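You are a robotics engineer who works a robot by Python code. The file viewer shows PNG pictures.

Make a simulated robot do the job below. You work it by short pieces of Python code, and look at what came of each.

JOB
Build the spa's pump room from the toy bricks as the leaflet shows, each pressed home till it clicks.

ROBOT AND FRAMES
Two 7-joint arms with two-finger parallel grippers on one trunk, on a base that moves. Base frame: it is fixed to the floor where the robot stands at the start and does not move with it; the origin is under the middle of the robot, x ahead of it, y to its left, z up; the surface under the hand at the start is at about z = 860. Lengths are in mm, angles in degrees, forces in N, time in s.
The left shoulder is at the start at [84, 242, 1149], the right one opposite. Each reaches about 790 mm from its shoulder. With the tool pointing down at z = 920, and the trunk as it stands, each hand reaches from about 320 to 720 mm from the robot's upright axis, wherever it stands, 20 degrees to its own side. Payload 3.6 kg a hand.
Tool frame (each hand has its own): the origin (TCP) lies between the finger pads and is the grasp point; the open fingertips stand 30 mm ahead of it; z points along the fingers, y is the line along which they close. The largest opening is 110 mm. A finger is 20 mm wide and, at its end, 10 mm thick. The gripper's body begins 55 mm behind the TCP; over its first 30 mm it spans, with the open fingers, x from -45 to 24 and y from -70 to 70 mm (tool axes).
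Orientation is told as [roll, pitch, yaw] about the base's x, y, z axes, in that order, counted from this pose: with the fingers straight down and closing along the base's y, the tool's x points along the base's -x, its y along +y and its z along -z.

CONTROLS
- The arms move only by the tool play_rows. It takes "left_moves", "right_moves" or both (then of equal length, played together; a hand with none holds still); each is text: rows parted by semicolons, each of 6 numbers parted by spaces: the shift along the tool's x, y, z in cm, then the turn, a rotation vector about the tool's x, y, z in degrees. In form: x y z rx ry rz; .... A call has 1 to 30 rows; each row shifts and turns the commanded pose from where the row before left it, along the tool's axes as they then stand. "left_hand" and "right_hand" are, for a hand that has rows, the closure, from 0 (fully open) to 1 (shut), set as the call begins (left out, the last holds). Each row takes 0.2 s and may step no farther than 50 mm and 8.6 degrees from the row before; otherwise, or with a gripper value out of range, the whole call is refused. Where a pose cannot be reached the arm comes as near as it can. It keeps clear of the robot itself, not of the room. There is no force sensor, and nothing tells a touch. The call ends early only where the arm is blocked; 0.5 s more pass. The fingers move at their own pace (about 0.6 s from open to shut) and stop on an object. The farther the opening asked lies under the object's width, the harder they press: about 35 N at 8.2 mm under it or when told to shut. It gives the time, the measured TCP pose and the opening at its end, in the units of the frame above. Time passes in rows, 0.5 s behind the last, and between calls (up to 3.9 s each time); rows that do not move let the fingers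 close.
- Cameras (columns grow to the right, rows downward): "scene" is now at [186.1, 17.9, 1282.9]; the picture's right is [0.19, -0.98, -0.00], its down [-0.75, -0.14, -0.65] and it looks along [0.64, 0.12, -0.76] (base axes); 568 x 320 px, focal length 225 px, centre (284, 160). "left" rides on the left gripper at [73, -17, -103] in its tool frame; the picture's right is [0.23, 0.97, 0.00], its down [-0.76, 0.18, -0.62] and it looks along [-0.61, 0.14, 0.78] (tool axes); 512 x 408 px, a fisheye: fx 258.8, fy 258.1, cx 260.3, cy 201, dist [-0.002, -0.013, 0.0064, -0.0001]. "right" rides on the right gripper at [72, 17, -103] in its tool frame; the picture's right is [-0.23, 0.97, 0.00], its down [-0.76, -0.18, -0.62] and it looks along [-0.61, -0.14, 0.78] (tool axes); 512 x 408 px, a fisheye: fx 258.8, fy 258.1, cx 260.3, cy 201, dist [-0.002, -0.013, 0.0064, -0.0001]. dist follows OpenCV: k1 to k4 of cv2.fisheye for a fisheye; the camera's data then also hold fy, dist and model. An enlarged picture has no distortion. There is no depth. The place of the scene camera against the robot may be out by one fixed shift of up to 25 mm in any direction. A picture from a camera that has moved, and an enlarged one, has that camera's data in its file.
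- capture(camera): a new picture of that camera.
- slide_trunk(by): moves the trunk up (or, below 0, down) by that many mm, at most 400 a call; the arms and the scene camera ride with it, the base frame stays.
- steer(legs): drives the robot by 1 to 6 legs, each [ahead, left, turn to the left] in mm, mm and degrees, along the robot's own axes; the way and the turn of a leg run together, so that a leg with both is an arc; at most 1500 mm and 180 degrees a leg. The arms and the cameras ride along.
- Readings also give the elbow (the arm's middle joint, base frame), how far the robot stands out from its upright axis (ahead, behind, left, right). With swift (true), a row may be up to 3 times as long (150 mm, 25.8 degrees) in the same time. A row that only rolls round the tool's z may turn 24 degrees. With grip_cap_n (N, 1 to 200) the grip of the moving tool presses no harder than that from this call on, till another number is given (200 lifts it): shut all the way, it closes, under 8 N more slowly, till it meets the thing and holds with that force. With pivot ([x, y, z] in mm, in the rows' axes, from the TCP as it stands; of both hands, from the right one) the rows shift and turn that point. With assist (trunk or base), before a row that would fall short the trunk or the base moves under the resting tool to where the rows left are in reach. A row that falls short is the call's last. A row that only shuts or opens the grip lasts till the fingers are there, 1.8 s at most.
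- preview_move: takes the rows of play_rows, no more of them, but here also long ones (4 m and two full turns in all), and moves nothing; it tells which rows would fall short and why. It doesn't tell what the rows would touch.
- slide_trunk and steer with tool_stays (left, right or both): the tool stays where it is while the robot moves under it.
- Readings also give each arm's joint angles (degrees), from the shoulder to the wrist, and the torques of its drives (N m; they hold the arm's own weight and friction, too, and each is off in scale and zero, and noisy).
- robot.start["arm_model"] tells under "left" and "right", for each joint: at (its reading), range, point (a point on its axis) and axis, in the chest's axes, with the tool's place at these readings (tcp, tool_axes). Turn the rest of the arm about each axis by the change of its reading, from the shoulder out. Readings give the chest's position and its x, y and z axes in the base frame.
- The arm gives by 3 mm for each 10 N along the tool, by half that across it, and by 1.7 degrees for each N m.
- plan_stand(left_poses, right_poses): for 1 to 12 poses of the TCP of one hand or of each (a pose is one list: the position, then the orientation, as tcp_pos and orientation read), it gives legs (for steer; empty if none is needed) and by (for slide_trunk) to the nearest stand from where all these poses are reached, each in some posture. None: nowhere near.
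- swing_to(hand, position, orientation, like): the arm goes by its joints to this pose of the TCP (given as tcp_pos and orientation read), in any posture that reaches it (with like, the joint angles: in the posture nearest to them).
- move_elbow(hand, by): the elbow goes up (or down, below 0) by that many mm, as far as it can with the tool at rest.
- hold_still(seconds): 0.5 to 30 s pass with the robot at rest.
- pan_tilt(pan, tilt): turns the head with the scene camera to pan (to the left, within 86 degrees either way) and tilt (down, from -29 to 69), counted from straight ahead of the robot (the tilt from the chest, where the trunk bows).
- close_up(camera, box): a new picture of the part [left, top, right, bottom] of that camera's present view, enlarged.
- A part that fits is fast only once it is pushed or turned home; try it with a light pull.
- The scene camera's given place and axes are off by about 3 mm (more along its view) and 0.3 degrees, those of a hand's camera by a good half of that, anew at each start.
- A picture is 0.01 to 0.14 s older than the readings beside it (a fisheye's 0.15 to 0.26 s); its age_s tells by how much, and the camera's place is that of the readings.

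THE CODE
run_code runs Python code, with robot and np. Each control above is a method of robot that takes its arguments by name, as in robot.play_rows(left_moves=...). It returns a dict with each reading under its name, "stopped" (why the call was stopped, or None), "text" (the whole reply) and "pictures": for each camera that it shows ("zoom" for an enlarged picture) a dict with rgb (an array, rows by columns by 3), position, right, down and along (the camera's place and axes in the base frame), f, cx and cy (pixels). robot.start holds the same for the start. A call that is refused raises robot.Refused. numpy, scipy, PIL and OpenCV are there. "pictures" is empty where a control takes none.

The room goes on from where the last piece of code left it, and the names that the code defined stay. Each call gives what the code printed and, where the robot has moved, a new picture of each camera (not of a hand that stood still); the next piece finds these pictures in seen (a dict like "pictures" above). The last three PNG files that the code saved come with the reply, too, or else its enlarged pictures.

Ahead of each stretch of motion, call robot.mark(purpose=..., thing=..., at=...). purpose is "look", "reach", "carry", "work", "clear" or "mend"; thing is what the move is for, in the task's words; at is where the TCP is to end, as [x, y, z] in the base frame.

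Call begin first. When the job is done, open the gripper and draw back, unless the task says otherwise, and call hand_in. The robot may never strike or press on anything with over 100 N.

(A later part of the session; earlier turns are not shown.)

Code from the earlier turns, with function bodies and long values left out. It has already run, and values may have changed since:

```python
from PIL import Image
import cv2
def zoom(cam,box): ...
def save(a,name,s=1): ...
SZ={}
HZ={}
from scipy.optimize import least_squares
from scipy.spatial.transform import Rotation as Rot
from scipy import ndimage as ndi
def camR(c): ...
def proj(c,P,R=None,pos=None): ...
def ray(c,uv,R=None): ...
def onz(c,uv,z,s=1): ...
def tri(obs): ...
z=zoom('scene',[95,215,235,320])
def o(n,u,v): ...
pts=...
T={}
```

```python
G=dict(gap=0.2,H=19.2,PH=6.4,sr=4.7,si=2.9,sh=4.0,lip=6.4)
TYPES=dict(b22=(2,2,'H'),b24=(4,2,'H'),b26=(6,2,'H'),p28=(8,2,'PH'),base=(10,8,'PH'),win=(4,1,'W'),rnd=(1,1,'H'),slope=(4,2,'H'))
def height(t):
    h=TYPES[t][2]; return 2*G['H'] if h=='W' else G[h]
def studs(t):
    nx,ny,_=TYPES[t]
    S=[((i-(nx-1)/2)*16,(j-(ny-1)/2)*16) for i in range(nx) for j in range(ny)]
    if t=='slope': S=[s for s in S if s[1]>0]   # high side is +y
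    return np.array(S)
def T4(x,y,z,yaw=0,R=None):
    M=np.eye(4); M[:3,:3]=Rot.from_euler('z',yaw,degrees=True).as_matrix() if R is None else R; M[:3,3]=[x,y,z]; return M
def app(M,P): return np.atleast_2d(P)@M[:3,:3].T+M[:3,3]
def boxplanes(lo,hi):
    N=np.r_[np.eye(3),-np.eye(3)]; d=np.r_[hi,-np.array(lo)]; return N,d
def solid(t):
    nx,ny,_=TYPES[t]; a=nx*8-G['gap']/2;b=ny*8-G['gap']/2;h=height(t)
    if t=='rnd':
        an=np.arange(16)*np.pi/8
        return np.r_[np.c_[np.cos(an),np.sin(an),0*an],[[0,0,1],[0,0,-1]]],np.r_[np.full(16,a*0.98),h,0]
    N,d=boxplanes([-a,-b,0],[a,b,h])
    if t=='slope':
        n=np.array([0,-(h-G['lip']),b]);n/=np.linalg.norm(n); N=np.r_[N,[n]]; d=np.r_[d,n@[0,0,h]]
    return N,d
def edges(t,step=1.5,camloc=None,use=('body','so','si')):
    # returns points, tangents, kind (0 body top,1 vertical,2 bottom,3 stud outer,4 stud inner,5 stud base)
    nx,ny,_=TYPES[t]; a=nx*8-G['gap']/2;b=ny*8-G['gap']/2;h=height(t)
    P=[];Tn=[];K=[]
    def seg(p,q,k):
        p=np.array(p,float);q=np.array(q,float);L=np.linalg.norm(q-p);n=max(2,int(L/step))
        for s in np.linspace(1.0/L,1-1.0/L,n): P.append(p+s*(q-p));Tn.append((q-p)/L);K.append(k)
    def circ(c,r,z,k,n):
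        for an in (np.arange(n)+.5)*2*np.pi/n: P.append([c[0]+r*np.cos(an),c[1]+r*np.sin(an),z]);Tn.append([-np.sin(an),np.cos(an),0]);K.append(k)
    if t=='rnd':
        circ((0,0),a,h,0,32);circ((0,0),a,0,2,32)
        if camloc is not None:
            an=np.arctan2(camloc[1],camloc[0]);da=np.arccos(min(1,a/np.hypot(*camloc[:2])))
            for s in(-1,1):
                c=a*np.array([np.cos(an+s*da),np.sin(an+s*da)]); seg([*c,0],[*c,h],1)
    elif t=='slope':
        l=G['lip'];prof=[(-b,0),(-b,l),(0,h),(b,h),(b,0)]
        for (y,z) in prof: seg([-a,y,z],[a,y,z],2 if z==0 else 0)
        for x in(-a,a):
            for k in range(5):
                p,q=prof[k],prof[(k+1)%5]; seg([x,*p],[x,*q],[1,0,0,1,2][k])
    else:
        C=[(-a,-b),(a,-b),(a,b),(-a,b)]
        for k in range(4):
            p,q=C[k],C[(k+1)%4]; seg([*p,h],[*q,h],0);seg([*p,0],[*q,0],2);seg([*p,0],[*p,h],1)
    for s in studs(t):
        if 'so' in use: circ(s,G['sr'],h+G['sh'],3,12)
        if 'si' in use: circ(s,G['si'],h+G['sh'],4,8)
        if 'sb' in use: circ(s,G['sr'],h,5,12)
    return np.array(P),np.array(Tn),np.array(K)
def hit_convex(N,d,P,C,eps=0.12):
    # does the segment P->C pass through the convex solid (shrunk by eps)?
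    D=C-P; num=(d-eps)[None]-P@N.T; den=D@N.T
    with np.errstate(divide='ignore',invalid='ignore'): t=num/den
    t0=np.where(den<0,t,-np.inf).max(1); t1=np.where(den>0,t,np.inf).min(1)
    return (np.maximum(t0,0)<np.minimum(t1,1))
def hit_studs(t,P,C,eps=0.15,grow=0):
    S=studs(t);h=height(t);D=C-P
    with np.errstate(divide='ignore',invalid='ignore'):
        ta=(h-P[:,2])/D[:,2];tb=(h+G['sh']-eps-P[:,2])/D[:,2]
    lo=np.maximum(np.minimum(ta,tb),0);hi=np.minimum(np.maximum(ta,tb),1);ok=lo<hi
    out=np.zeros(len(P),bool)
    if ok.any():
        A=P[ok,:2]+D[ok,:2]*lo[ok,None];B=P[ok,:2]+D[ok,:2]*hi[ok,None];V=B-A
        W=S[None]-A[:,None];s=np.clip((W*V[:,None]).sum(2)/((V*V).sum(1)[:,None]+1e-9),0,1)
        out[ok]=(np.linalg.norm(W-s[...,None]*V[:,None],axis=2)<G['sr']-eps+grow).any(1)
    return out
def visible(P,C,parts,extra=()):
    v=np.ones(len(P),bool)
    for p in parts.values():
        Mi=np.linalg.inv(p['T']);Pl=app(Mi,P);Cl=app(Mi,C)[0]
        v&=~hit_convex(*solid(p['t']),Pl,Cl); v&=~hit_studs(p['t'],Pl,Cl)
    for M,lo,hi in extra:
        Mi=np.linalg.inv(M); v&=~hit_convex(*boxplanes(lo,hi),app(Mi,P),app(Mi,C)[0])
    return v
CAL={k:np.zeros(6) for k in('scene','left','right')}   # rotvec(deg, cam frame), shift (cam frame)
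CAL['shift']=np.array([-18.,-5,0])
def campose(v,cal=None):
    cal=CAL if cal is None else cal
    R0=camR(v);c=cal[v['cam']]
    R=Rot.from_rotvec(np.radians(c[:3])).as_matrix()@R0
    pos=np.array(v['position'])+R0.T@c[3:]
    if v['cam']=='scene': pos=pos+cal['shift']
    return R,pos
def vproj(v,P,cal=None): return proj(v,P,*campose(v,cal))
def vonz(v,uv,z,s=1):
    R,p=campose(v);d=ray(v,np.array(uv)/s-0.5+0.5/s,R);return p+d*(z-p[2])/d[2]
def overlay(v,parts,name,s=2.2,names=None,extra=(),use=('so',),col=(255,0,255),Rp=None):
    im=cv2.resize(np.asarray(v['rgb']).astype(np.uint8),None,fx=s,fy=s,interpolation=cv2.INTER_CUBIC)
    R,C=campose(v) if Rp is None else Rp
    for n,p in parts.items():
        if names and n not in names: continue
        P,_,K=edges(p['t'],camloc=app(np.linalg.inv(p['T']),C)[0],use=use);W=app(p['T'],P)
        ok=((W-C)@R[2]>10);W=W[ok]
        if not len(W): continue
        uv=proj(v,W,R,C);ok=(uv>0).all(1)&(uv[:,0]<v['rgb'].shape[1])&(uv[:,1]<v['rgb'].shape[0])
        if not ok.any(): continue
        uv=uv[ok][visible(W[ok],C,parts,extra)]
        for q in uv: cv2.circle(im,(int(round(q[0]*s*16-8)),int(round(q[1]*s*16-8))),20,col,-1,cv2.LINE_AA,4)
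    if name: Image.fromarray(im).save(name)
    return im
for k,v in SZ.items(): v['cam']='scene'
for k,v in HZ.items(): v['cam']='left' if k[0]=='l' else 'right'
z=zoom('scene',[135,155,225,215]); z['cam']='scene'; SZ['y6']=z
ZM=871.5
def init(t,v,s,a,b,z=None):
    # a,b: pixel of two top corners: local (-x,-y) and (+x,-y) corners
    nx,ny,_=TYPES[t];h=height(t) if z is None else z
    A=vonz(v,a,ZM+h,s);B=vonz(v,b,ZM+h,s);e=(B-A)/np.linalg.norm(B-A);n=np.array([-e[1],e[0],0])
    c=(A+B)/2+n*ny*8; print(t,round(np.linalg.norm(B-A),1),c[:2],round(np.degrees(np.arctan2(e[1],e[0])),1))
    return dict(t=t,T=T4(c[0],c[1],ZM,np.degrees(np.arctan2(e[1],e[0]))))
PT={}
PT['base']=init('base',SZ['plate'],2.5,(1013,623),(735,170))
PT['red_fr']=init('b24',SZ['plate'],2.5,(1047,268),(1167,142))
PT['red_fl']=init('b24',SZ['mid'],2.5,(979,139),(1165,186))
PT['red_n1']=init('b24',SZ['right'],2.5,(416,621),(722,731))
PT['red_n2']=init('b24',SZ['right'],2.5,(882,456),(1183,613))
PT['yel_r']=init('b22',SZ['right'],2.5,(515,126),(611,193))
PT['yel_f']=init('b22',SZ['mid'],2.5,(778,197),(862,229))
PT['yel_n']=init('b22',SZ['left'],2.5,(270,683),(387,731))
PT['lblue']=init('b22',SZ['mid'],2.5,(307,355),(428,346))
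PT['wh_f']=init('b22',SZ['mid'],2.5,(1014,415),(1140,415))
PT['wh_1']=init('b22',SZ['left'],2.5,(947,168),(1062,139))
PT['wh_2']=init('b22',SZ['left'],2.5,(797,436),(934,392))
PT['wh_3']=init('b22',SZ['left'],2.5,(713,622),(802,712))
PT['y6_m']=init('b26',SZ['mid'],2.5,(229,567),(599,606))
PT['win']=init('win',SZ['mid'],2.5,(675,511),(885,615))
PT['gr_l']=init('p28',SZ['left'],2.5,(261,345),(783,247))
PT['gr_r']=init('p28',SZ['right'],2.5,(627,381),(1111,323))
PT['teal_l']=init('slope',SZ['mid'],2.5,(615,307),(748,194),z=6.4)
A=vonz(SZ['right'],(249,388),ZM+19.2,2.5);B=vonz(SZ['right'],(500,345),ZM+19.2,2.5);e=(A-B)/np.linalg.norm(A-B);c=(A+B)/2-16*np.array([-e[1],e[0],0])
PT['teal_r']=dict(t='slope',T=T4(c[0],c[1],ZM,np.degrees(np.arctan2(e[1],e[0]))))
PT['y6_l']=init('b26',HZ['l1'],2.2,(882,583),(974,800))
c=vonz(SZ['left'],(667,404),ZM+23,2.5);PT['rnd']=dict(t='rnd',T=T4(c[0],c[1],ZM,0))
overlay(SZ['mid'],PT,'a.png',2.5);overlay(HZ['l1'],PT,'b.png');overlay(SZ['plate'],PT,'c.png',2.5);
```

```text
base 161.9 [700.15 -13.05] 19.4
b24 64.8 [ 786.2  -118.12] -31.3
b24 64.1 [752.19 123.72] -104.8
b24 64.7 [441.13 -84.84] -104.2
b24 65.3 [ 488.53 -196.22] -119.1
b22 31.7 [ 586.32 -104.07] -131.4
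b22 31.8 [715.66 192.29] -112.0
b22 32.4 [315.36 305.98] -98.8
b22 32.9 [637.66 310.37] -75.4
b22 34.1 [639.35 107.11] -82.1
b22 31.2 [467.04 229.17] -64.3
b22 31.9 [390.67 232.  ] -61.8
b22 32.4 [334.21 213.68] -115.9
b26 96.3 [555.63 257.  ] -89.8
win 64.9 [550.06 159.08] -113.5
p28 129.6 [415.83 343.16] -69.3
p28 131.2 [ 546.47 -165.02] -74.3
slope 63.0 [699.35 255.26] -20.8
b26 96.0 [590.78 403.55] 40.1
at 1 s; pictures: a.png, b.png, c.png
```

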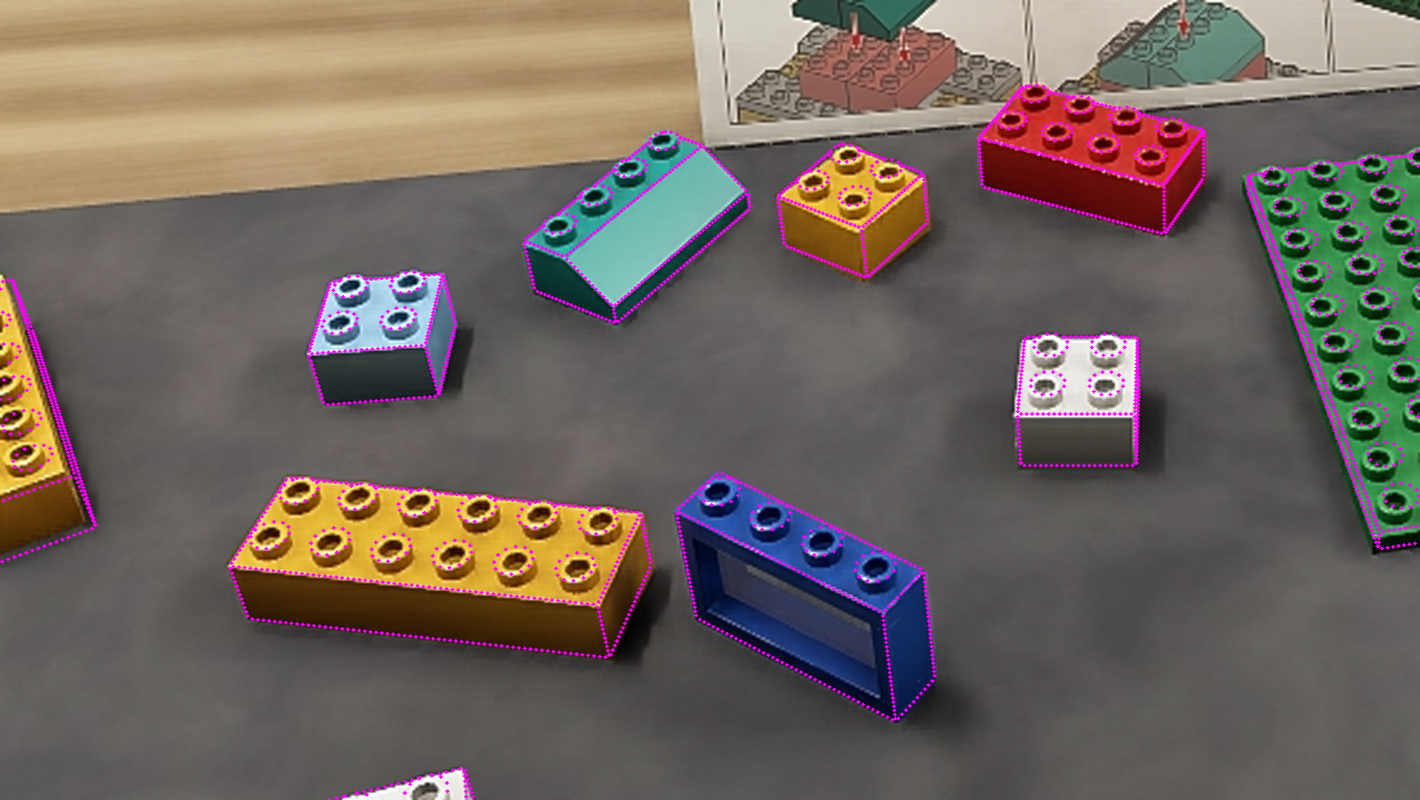

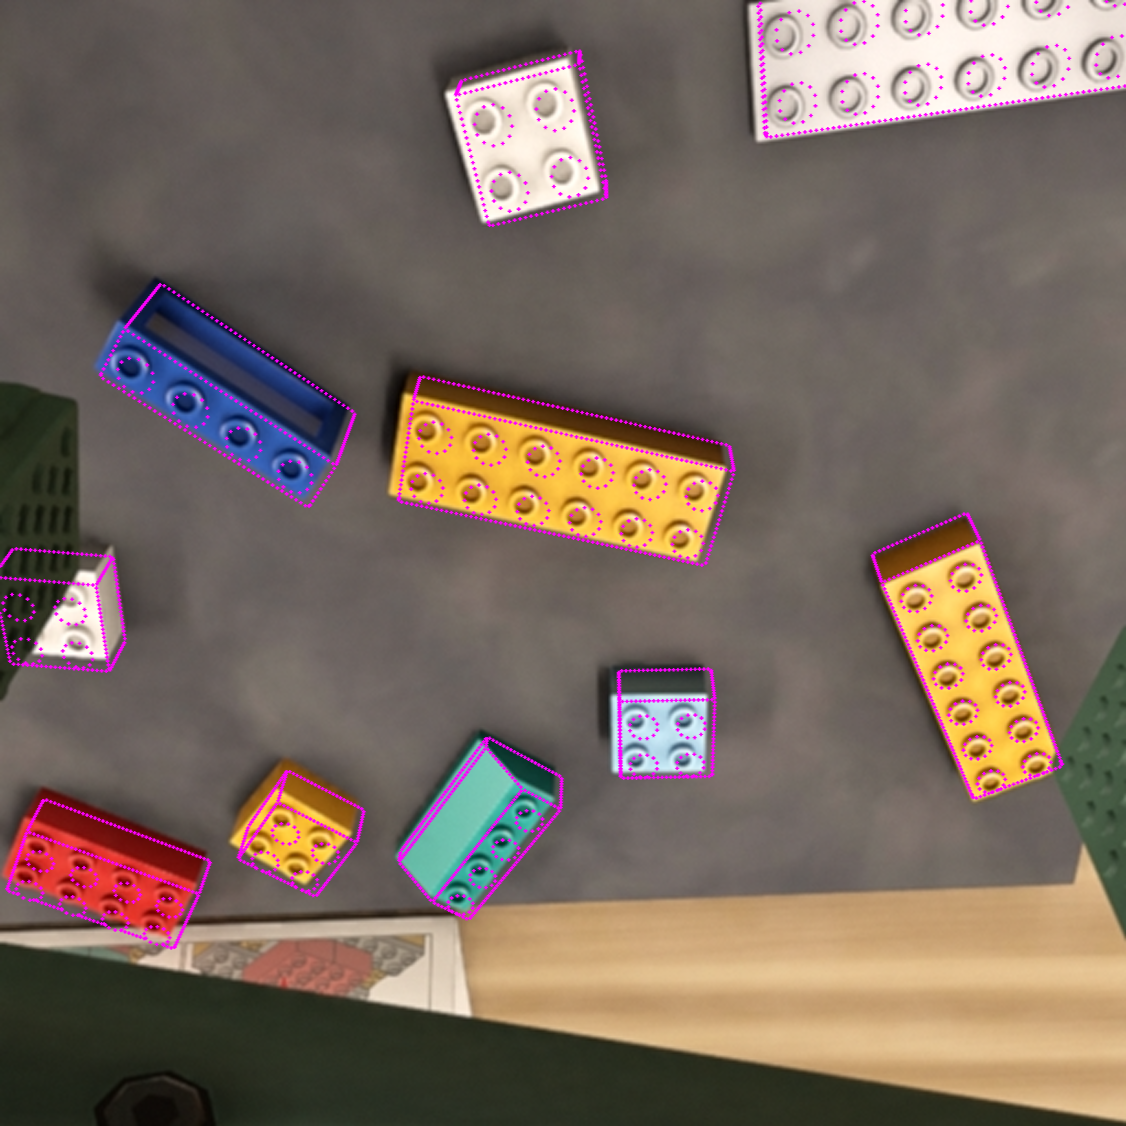

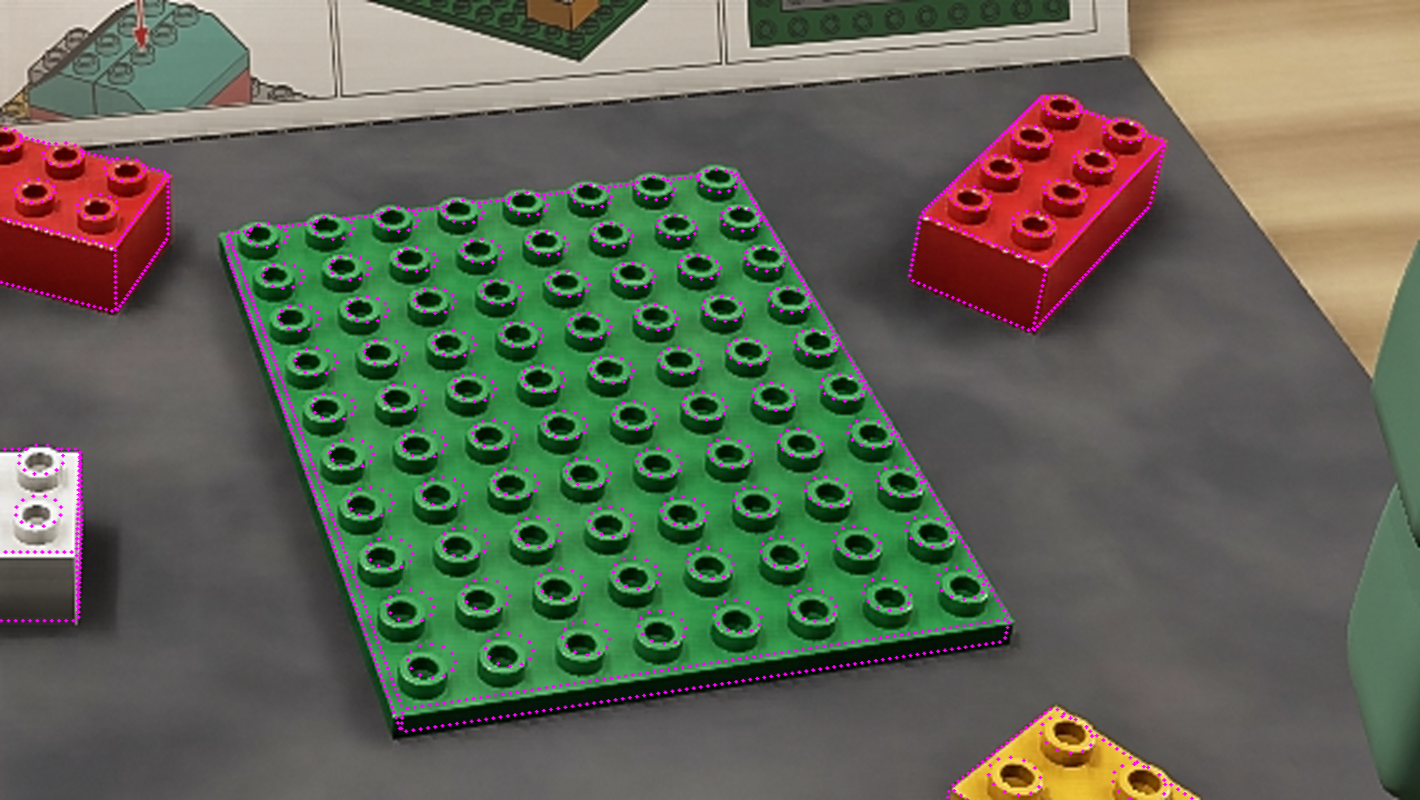

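```python
def vonz(v,uv,z,s=1):
    R,p=campose(v);d=ray(v,np.array(uv)/s,R);return p+d*(z-p[2])/d[2]
def prep(v,sig=0.7):
    if '_im' not in v:
        a=np.sqrt(np.asarray(v['rgb'],float)+8)*16
        v['_im']=np.stack([ndi.gaussian_filter(a[...,k],sig) for k in range(3)],-1)
    return v['_im']
def search(v,uv,nrm,rad,thr=3.0,grp=None):
    im=prep(v);s=np.arange(-rad-1,rad+1.01,0.5)
    tg=np.c_[-nrm[:,1],nrm[:,0]];val=0
    for o_ in(-1,0,1):
        X=uv[:,None]+tg[:,None]*o_+nrm[:,None]*s[None,:,None]-0.5
        val=val+np.stack([ndi.map_coordinates(im[...,k],[X[...,1],X[...,0]],order=1,mode='nearest') for k in range(3)],-1)/3
    g=np.linalg.norm(val[:,2:]-val[:,:-2],axis=2);s=s[1:-1]
    pk=np.zeros_like(g,bool);pk[:,1:-1]=(g[:,1:-1]>=g[:,:-2])&(g[:,1:-1]>g[:,2:])
    sc=np.where(pk,np.sqrt(g)*np.exp(-0.5*(s/(rad*0.7))**2)[None],0)
    k=np.clip(sc.argmax(1),1,len(s)-2);i=np.arange(len(uv))
    a,b,c=g[i,k-1],g[i,k],g[i,k+1];dd=np.clip(0.5*(a-c)/np.minimum(a-2*b+c,-1e-6),-1,1)
    return s[k]+dd*0.5,np.where((sc.max(1)>0)&(b>thr),np.minimum(1,b/12),0)
def correspond(v,name,parts,radmm,extra=(),use=('so',),Rp=None,minpx=1.5,step=1.5):
    R,C=campose(v) if Rp is None else Rp; p=parts[name]
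    P,Tn,K=edges(p['t'],step=step,camloc=app(np.linalg.inv(p['T']),C)[0],use=use);W=app(p['T'],P)
    ok=(W-C)@R[2]>20
    if ok.sum()<5: return None
    P,Tn,K,W=P[ok],Tn[ok],K[ok],W[ok]
    uv=proj(v,W,R,C);h,w=v['rgb'].shape[:2]
    ok=(uv>5).all(1)&(uv[:,0]<w-5)&(uv[:,1]<h-5)
    if ok.sum()<5: return None
    P,Tn,K,W,uv=P[ok],Tn[ok],K[ok],W[ok],uv[ok]
    ok=visible(W,C,parts,extra)
    if ok.sum()<5: return None
    P,Tn,K,W,uv=P[ok],Tn[ok],K[ok],W[ok],uv[ok]
    t=proj(v,W+0.1*Tn@p['T'][:3,:3].T,R,C)-uv;L=np.linalg.norm(t,axis=1);t/=L[:,None]+1e-12;nrm=np.c_[-t[:,1],t[:,0]]
    pxmm=np.median(np.linalg.norm(proj(v,W+R[0],R,C)-uv,axis=1))
    d,wt=search(v,uv,nrm,max(minpx,radmm*pxmm))
    wt=wt*np.where(K>=3,0.5,np.where(K==2,0.7,1.0))*(L>0.015*pxmm)
    ok=wt>0
    return dict(v=v,name=name,P=P[ok],K=K[ok],q=(uv+nrm*d[:,None])[ok],n=nrm[ok],w=wt[ok],pxmm=pxmm,tot=len(ok))
def toolT(r,h):
    rpy=r[h+'_orientation'];R=Rot.from_euler('xyz',rpy,degrees=True).as_matrix()@np.diag([-1.,1,-1])
    return T4(*r[h+'_tcp_pos'],R=R)
def gripboxes(M,w):
    return [(M,[-12,w/2-0.3,-60],[12,w/2+22,31]),(M,[-12,-w/2-22,-60],[12,-w/2+0.3,31]),(M,[-46,-72,-90],[26,72,-53])]
r0=r=robot.capture(camera='scene')
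print(r.keys())
EX0=gripboxes(toolT(robot.start,'left'),110)+gripboxes(toolT(robot.start,'right'),110)
VIEWS0=list(SZ.values())+list(HZ.values())
def yawof(M): return np.degrees(np.arctan2(M[1,0],M[0,0]))
def bundle0(rads):
    global ZM
    names=list(PT)
    for rad in rads:
        Cs=[c for v in VIEWS0 for n in names for c in [correspond(v,n,PT,rad,EX0,use=('so',) if rad<1.3 else (),step=2.5)] if c and len(c['w'])>8]
        x0=np.r_[[a for n in names for a in(PT[n]['T'][0,3],PT[n]['T'][1,3],yawof(PT[n]['T']))],ZM,CAL['scene'][:3],CAL['shift'],CAL['left'],CAL['right']]
        def un(x):
            k=3*len(names);cal=dict(scene=np.r_[x[k+1:k+4],0,0,0],shift=x[k+4:k+7],left=x[k+7:k+13],right=x[k+13:k+19])
            return {n:T4(x[3*i],x[3*i+1],x[k],x[3*i+2]) for i,n in enumerate(names)},cal,x[k]
        def f(x):
            Ts,cal,_=un(x);cp={id(v):campose(v,cal) for v in VIEWS0}
            res=[((proj(c['v'],app(Ts[c['name']],c['P']),*cp[id(c['v'])])-c['q'])*c['n']).sum(1)*c['w'] for c in Cs]
            r=np.concatenate(res);sc=max(0.4,rad*0.6);r=np.sign(r)*sc*np.sqrt(np.log1p((r/sc)**2))
            pr=np.r_[cal['scene'][:3]/0.3,cal['shift']/20,cal['left']/[.17,.17,.17,1.7,1.7,1.7],cal['right']/[.17,.17,.17,1.7,1.7,1.7]]
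            return np.r_[r/1.0,pr*1.0,(x[3*names.index('rnd')+2])]
        s=least_squares(f,x0,max_nfev=8);Ts,cal,ZM=un(s.x);CAL.update(cal)
        for n in names: PT[n]['T']=Ts[n]
        print(rad,len(s.fun),np.sqrt(np.mean(s.fun**2)).round(3),round(ZM,2),{k:v for k,v in CAL.items()})
    return Cs
import time;t=time.time()
Cs=bundle0([4,3,2,1.2,0.8,0.6]);print(time.time()-t)
for n,p in PT.items(): print(n,p['T'][:2,3],round(yawof(p['T']),1))
overlay(SZ['mid'],PT,'a.png',2.5);overlay(HZ['l1'],PT,'b.png',extra=EX0);overlay(HZ['r1'],PT,'c.png',extra=EX0);
```

```text
dict_keys(['stopped', 'text', 'taken', 'pictures'])
4 7366 1.075 870.1 {'scene': array([ 0.01,  0.01, -0.27,  0.  ,  0.  ,  0.  ]), 'left': array([-0.11,  0.02, -0.1 ,  1.  ,  0.02,  0.08]), 'right': array([-0.42, -0.03,  0.12, -0.86,  0.45,  0.23]), 'shift': array([-16.5 ,  -5.04,  -5.24])}
3 7551 0.589 870.53 {'scene': array([ 0.03,  0.09, -0.35,  0.  ,  0.  ,  0.  ]), 'left': array([-0.05,  0.12, -0.03,  1.05,  0.5 ,  1.2 ]), 'right': array([-0.12, -0.05,  0.18, -1.38,  0.06, -0.82]), 'shift': array([-13.67,  -5.78,  -6.72])}
2 7540 0.411 870.92 {'scene': array([ 0.03,  0.13, -0.37,  0.  ,  0.  ,  0.  ]), 'left': array([-0.03,  0.13, -0.02,  1.01,  0.6 ,  1.26]), 'right': array([-0.07, -0.07,  0.17, -1.39, -0.04, -0.88]), 'shift': array([-13.1 ,  -6.03,  -6.89])}
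1.2 12781 0.316 871.16 {'scene': array([ 0.03,  0.13, -0.38,  0.  ,  0.  ,  0.  ]), 'left': array([-0.02,  0.14, -0.01,  1.02,  0.54,  1.24]), 'right': array([-0.08, -0.08,  0.16, -1.37,  0.02, -0.87]), 'shift': array([-12.93,  -6.03,  -6.9 ])}
0.8 12706 0.272 871.19 {'scene': array([ 0.05,  0.13, -0.38,  0.  ,  0.  ,  0.  ]), 'left': array([-0.04,  0.14, -0.01,  1.02,  0.52,  1.29]), 'right': array([-0.09, -0.07,  0.17, -1.38,  0.04, -0.92]), 'shift': array([-12.86,  -6.05,  -6.8 ])}
0.6 12711 0.255 871.22 {'scene': array([ 0.06,  0.13, -0.38,  0.  ,  0.  ,  0.  ]), 'left': array([-0.04,  0.15, -0.01,  1.02,  0.5 ,  1.3 ]), 'right': array([-0.1 , -0.07,  0.17, -1.38,  0.06, -0.93]), 'shift': array([-12.83,  -6.05,  -6.76])}
48.83893823623657
base [694.82 -11.27] 19.1
red_fr [ 777.98 -115.39] -30.9
red_fl [746.76 122.21] -106.0
red_n1 [440.6 -82.6] -105.5
red_n2 [ 486.39 -191.21] -119.1
yel_r [ 582.83 -101.76] -131.6
yel_f [710.68 189.23] -116.0
yel_n [318.77 303.88] -98.8
lblue [636.59 307.04] -76.0
wh_f [635.35 106.56] -82.1
wh_1 [467.32 227.1 ] -62.8
wh_2 [392.81 230.51] -60.5
wh_3 [337.25 212.36] -115.7
y6_m [555.22 254.19] -90.4
win [548.7  157.62] -113.6
gr_l [418.37 341.29] -69.3
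gr_r [ 544.38 -164.12] -75.0
teal_l [696.63 252.76] -19.5
teal_r [513.02 -35.3 ] 108.8
y6_l [592.42 403.66] 40.1
rnd [373.22 270.41] 0.0
at 1 s; pictures: a.png, b.png, c.png
```

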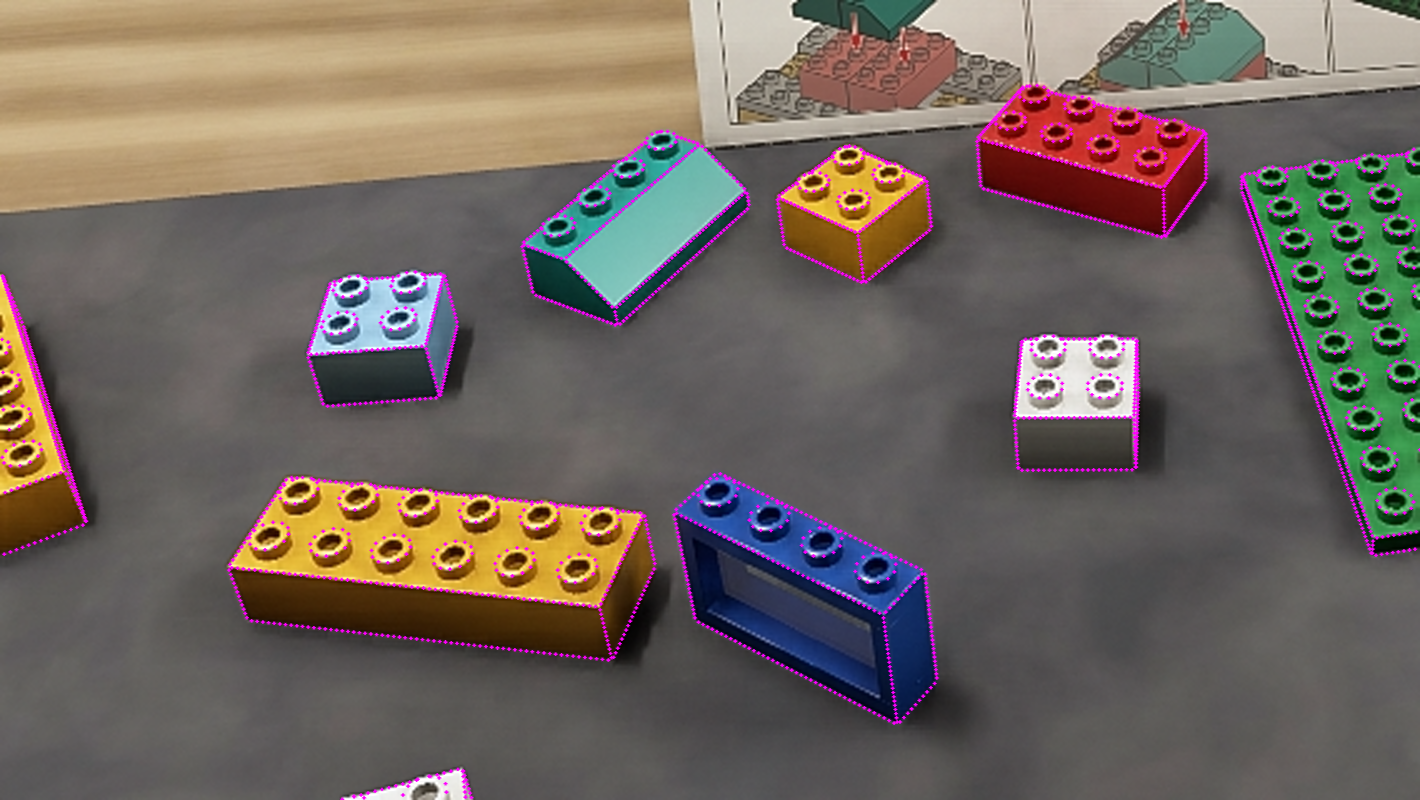

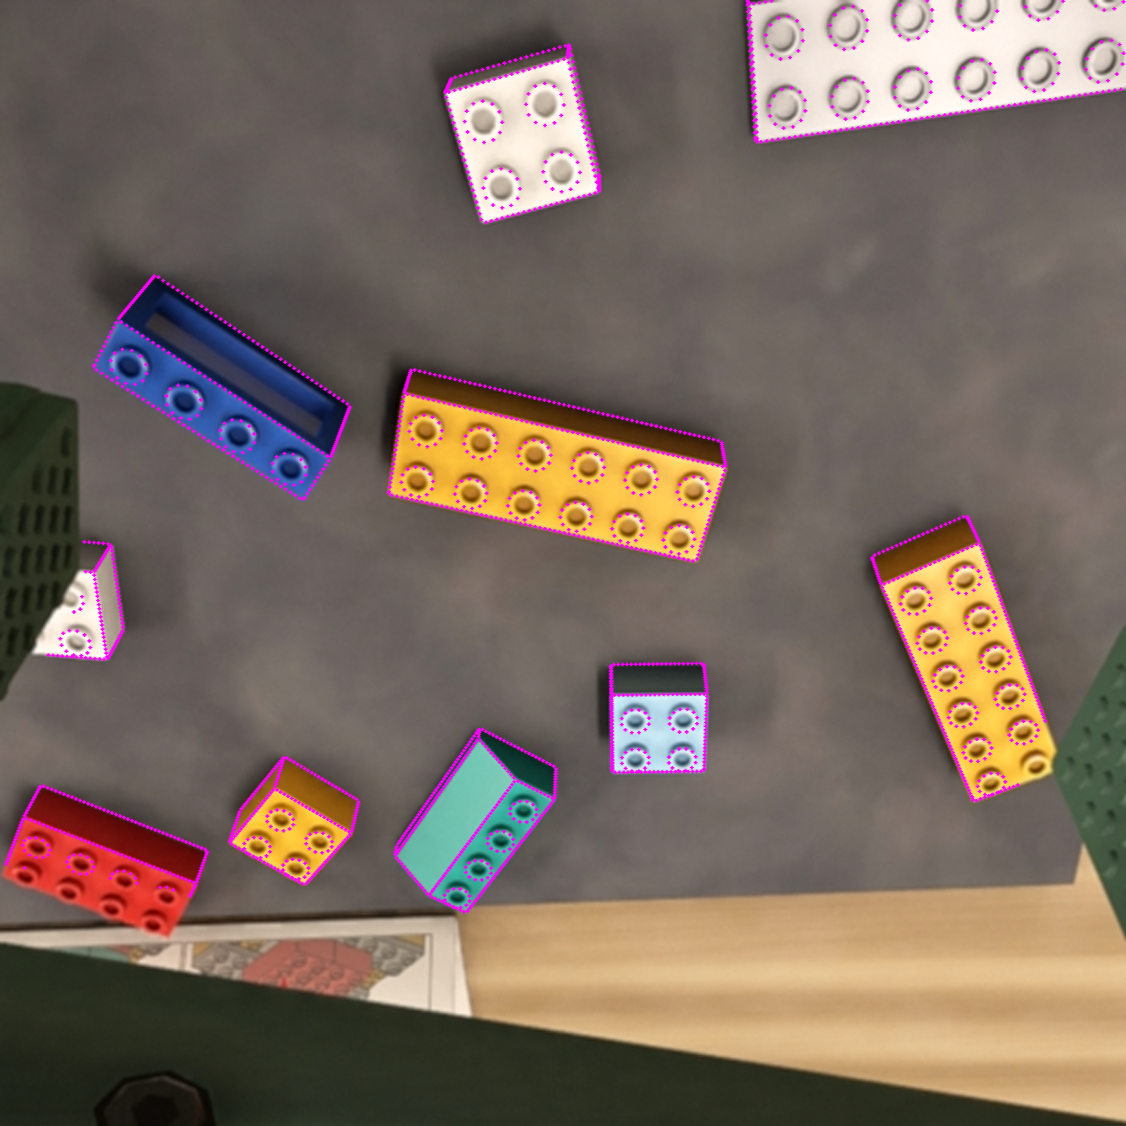

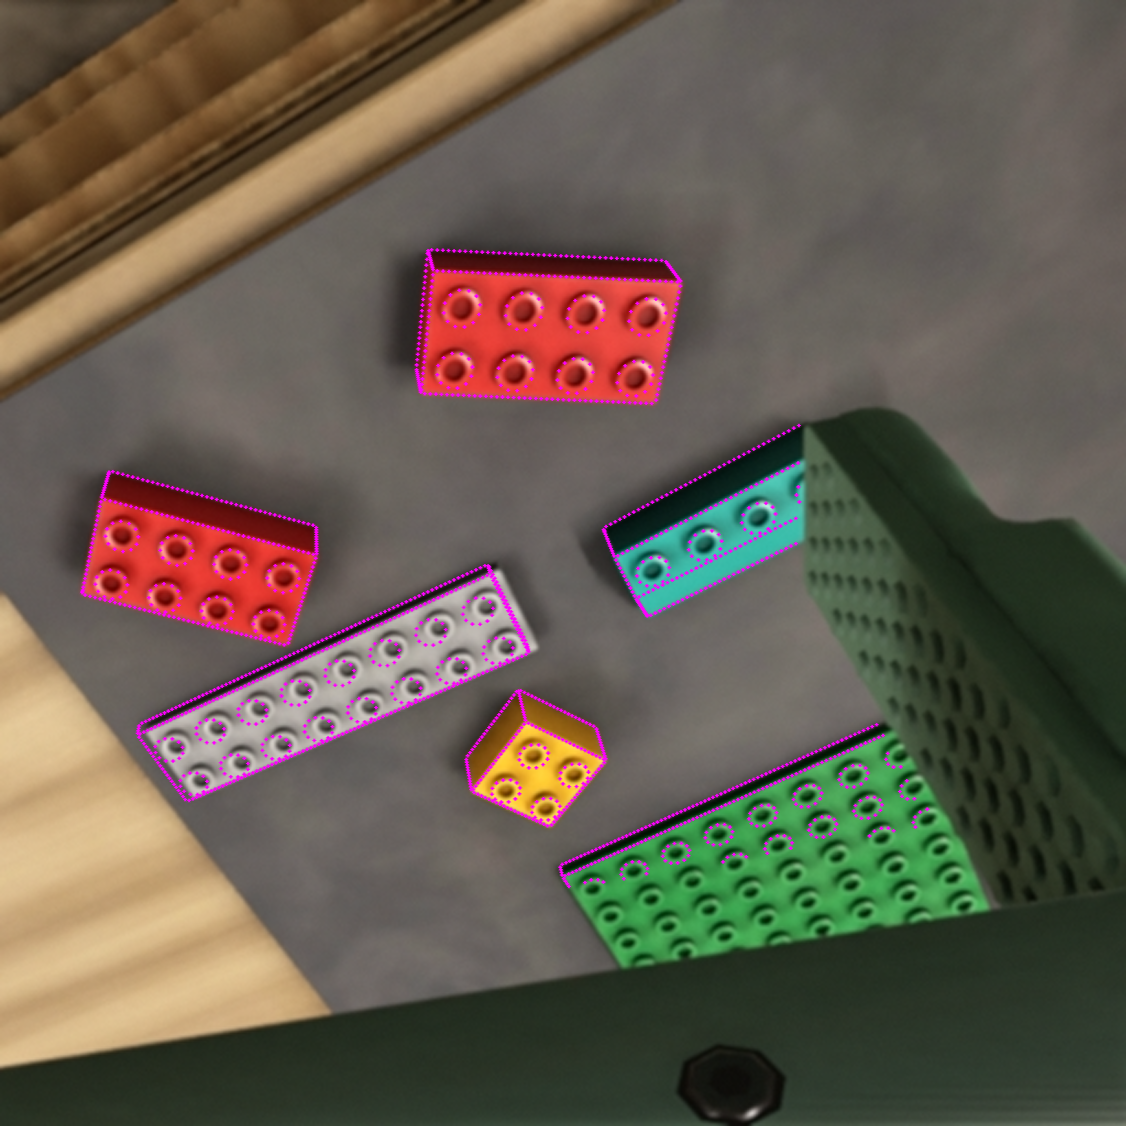

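```python
s0=dict(robot.start['pictures']['scene']);s0['cam']='scene'
for uv in[(2,263),(288,241),(533,217)]: print('edge',vonz(s0,uv,866))
for uv in[(103,243),(450,212),(163,99)]: print('mat',vonz(s0,uv,ZM))
print('leaflet foot',vonz(SZ['mid'],(705,147),ZM-3,2.5),vonz(SZ['plate'],(1130,55),ZM-3,2.5))
for z in(0,100,200,300): print('base front',z,vonz(HZ['l3'],(1050,523),z,2.2),vonz(HZ['l3'],(870,250),z,2.2))
z=zoom('left',[130,0,400,130]);save(z['rgb'],'a.png',1.6)
z=zoom('right',[250,0,480,100]);save(z['rgb'],'b.png',1.6)
save(s0['rgb'],'c.png',2.5)
def P6(x,y,z,yaw): return [x,y,z,0,0,yaw]
print(robot.plan_stand(left_poses=[P6(745,10,940,19),P6(747,122,905,-16),P6(319,304,905,-9),P6(337,212,905,-26),P6(592,404,905,40),P6(695,-11,1020,19)],right_poses=[P6(778,-115,905,-31),P6(441,-83,905,75),P6(745,10,940,19)]))
```

```text
edge [196.08 516.84 866.  ]
edge [325.59  35.95 866.  ]
edge [ 460.56 -426.4   866.  ]
mat [258.26 363.59 871.22]
mat [ 438.9  -267.12  871.22]
mat [686.35 492.63 871.22]
leaflet foot [754.53 252.59 868.22] [ 868.62 -149.11  868.22]
base front 0 [ 165.47 -132.49    0.  ] [   5.06 -336.56    0.  ]
base front 100 [ 182.71 -104.15  100.  ] [  34.9  -292.18  100.  ]
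base front 200 [199.94 -75.81 200.  ] [  64.74 -247.8   200.  ]
base front 300 [217.17 -47.47 300.  ] [  94.58 -203.42  300.  ]
{'stopped': None, 'text': 'legs: None\nby: None', 'legs': None, 'by': None, 'pictures': {}}
at 1 s; pictures: scene, a.png, b.png, c.png
```

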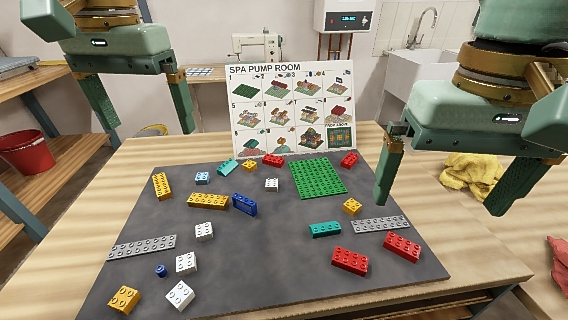

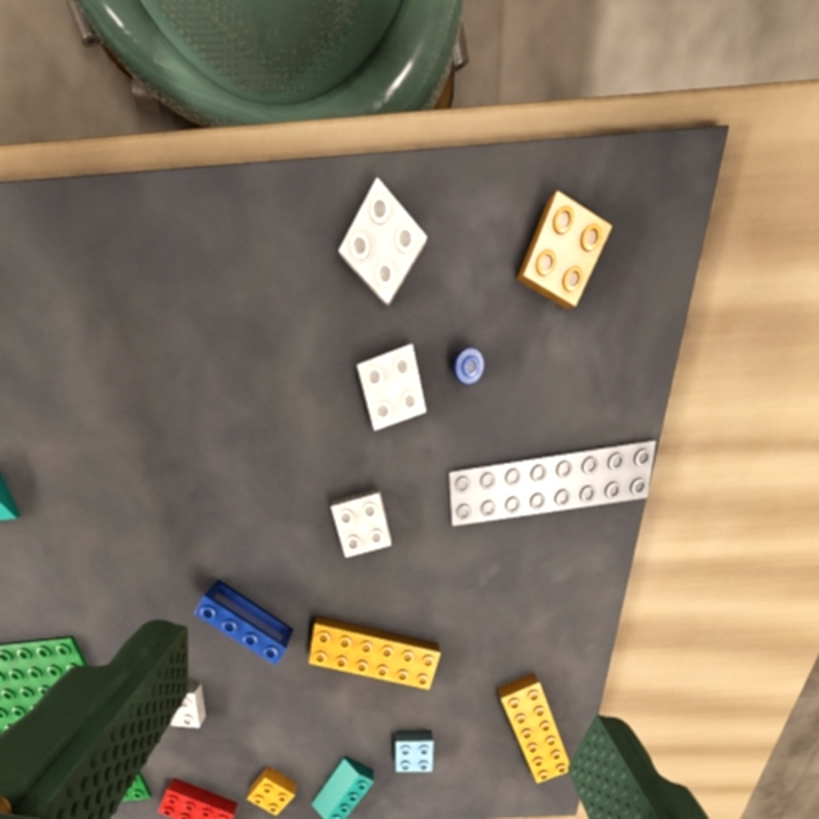

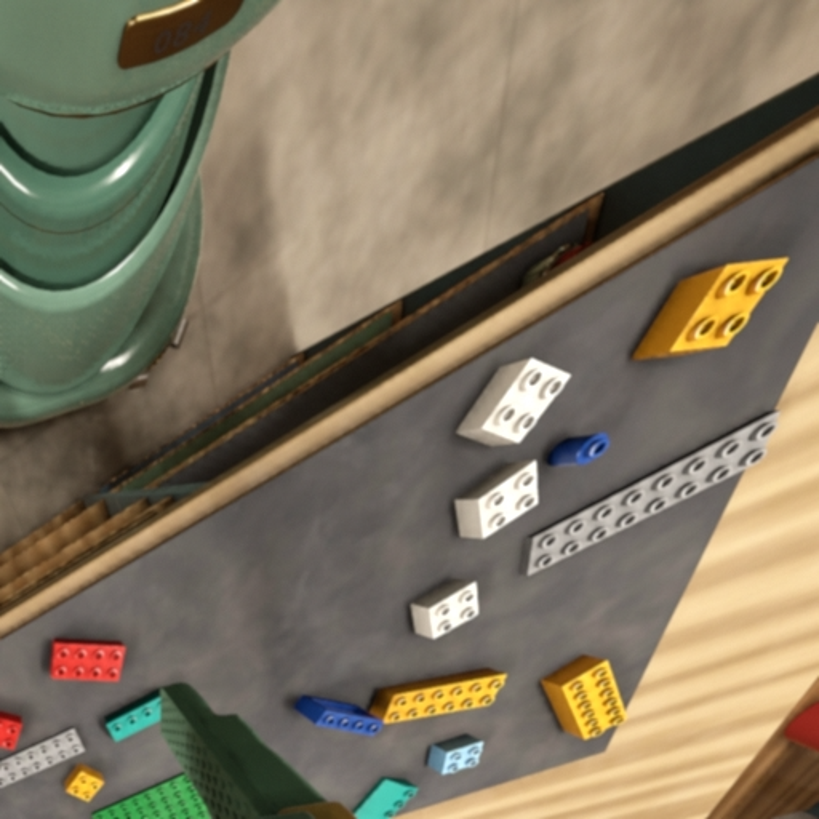

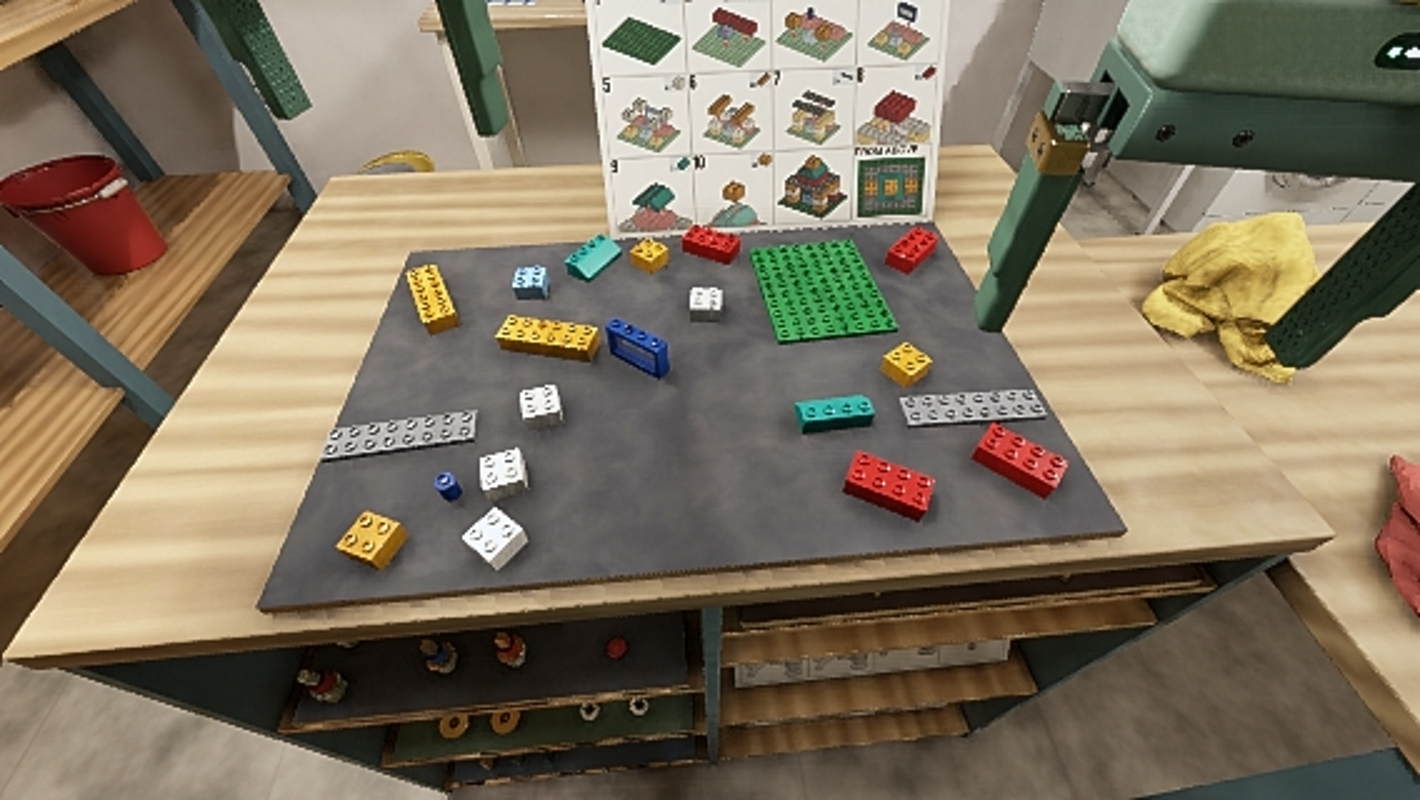

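```python
def tT(x,y,z,yaw,pitch=0,roll=0):
    return T4(x,y,z,R=Rot.from_euler('xyz',[roll,pitch,yaw],degrees=True).as_matrix()@np.diag([-1.,1,-1]))
def relrow(A,B):
    D=np.linalg.inv(A)@B
    return np.r_[D[:3,3]/10,np.degrees(Rot.from_matrix(D[:3,:3]).as_rotvec())]
def rowtxt(rows): return '; '.join(' '.join('%.4f'%a for a in r) for r in rows)
CUR={h:toolT(robot.start,h) for h in('left','right')}
for x in(660,690,720,760,800,850):
    r=robot.preview_move(right_moves=rowtxt([relrow(CUR['right'],tT(x,-242,914,0))]));print(x,r['text'])
print(r.keys())
for p in([P6(700,0,914,0)],[P6(800,-242,914,0)]):
    print(robot.plan_stand(right_poses=p)['text'])
print(robot.plan_stand(right_poses=[P6(700,0,914,0)],left_poses=[P6(700,0,914,0)])['text'])
```

```text
660 right hand would fall short: row 1 (row 1: joint 7 at its end (1 is at the shoulder); short by 57.0 mm and 0.0 degrees; another posture of the arm reaches the last pose; with assist the robot looks for a place from which the rows are in reach)
690 right hand would fall short: row 1 (row 1: joint 7 at its end (1 is at the shoulder); short by 96.0 mm and 0.0 degrees; the last pose is in reach with the trunk moved by -150.0 mm; with assist the robot looks for a place from which the rows are in reach)
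720 right hand would fall short: row 1 (row 1: joint 7 at its end (1 is at the shoulder); short by 130.0 mm and 0.0 degrees; the last pose is in reach with the trunk moved by -100.0 mm; with assist the robot looks for a place from which the rows are in reach)
760 right hand would fall short: row 1 (row 1: joint 7 at its end (1 is at the shoulder); short by 178.0 mm and 0.0 degrees; the last pose is in reach with the trunk moved by -250.0 mm; with assist the robot looks for a place from which the rows are in reach)
800 right hand would fall short: row 1 (row 1: joint 7 at its end (1 is at the shoulder); short by 222.0 mm and 0.0 degrees; no clear posture reaches the last pose from here; it does with the base 200.0 mm ahead and 0.0 to the left; with assist the robot looks for a place from which the rows are in reach)
850 right hand would fall short: row 1 (row 1: joint 7 at its end (1 is at the shoulder); short by 275.0 mm and 0.0 degrees; no clear posture reaches the last pose from here; it does with the base 200.0 mm ahead and 0.0 to the left and the trunk moved by -150.0; with assist the robot looks for a place from which the rows are in reach)
dict_keys(['stopped', 'text', 'right hand would fall short', 'pictures'])
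legs: [[75.0, 0.0, 0.0], [0.0, 0.0, 30.0]]
by: 0.0
legs: [[150.0, -150.0, 0.0], [0.0, 0.0, 30.0]]
by: 0.0
legs: [[150.0, -225.0, 0.0], [0.0, 0.0, 15.0]]
by: -100.0
at 1 s; pictures: scene
```

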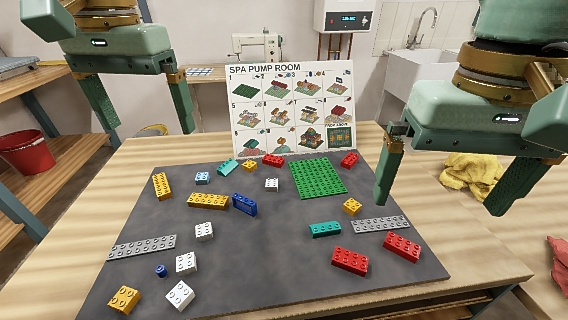

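```python
zl=zoom('scene',[215,55,375,165]);zl['cam']='scene'
TH=15.8;Rt=Rot.from_euler('z',TH,degrees=True).as_matrix()
def uvz(p): return np.asarray(p)@Rt
cor=np.array([(216,608),(925,547),(903,30),(160,58)])/2
def f(x):
    u,v,z,w,h,lean,yaw=x;Rr=Rot.from_euler('z',yaw,degrees=True).as_matrix()
    a=np.radians(lean);up=Rr@[np.sin(a),0,np.cos(a)];ri=Rr@[0,-1,0];p=Rt@[u,v,z]
    return np.r_[(vproj(zl,np.array([p,p+w*ri,p+w*ri+h*up,p+h*up]))-cor).ravel(),(z-866)/2]
s=least_squares(f,[795,38,866,420,300,15,16]);print(s.x,s.fun)
zg=zoom('scene',[20,0,220,140]);zg['cam']='scene';zr=zoom('scene',[365,0,568,225]);zr['cam']='scene'
def drawbox(im,v,M,lo,hi,s,col):
    C=np.array([[x,y,z] for x in(lo[0],hi[0]) for y in(lo[1],hi[1]) for z in(lo[2],hi[2])]);uv=vproj(v,app(M,C))*s
    for i in range(8):
        for b in(1,2,4):
            if not i&b: cv2.line(im,tuple(int(a) for a in uv[i]),tuple(int(a) for a in uv[i|b]),col,1,cv2.LINE_AA)
for v,h,n in((zg,'left','a.png'),(zr,'right','b.png')):
    im=cv2.resize(v['rgb'],None,fx=2.8,fy=2.8,interpolation=cv2.INTER_CUBIC);M=CUR[h]
    drawbox(im,v,M,[-10,55,-55],[10,65,30],2.8,(255,0,255));drawbox(im,v,M,[-10,-65,-55],[10,-55,30],2.8,(255,0,255));drawbox(im,v,M,[-45,-70,-85],[24,70,-55],2.8,(255,255,0))
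    Image.fromarray(im).save(n)
save(robot.capture(camera='left')['pictures']['left']['rgb'],'c.png',2.2)
```

```text
[799.23  38.36 866.   419.77 299.5   30.28  15.78] [-0.28 -0.01 -0.07  0.04  0.05 -0.62  0.29  0.55 -0.  ]
at 1 s; pictures: a.png, b.png, c.png
```

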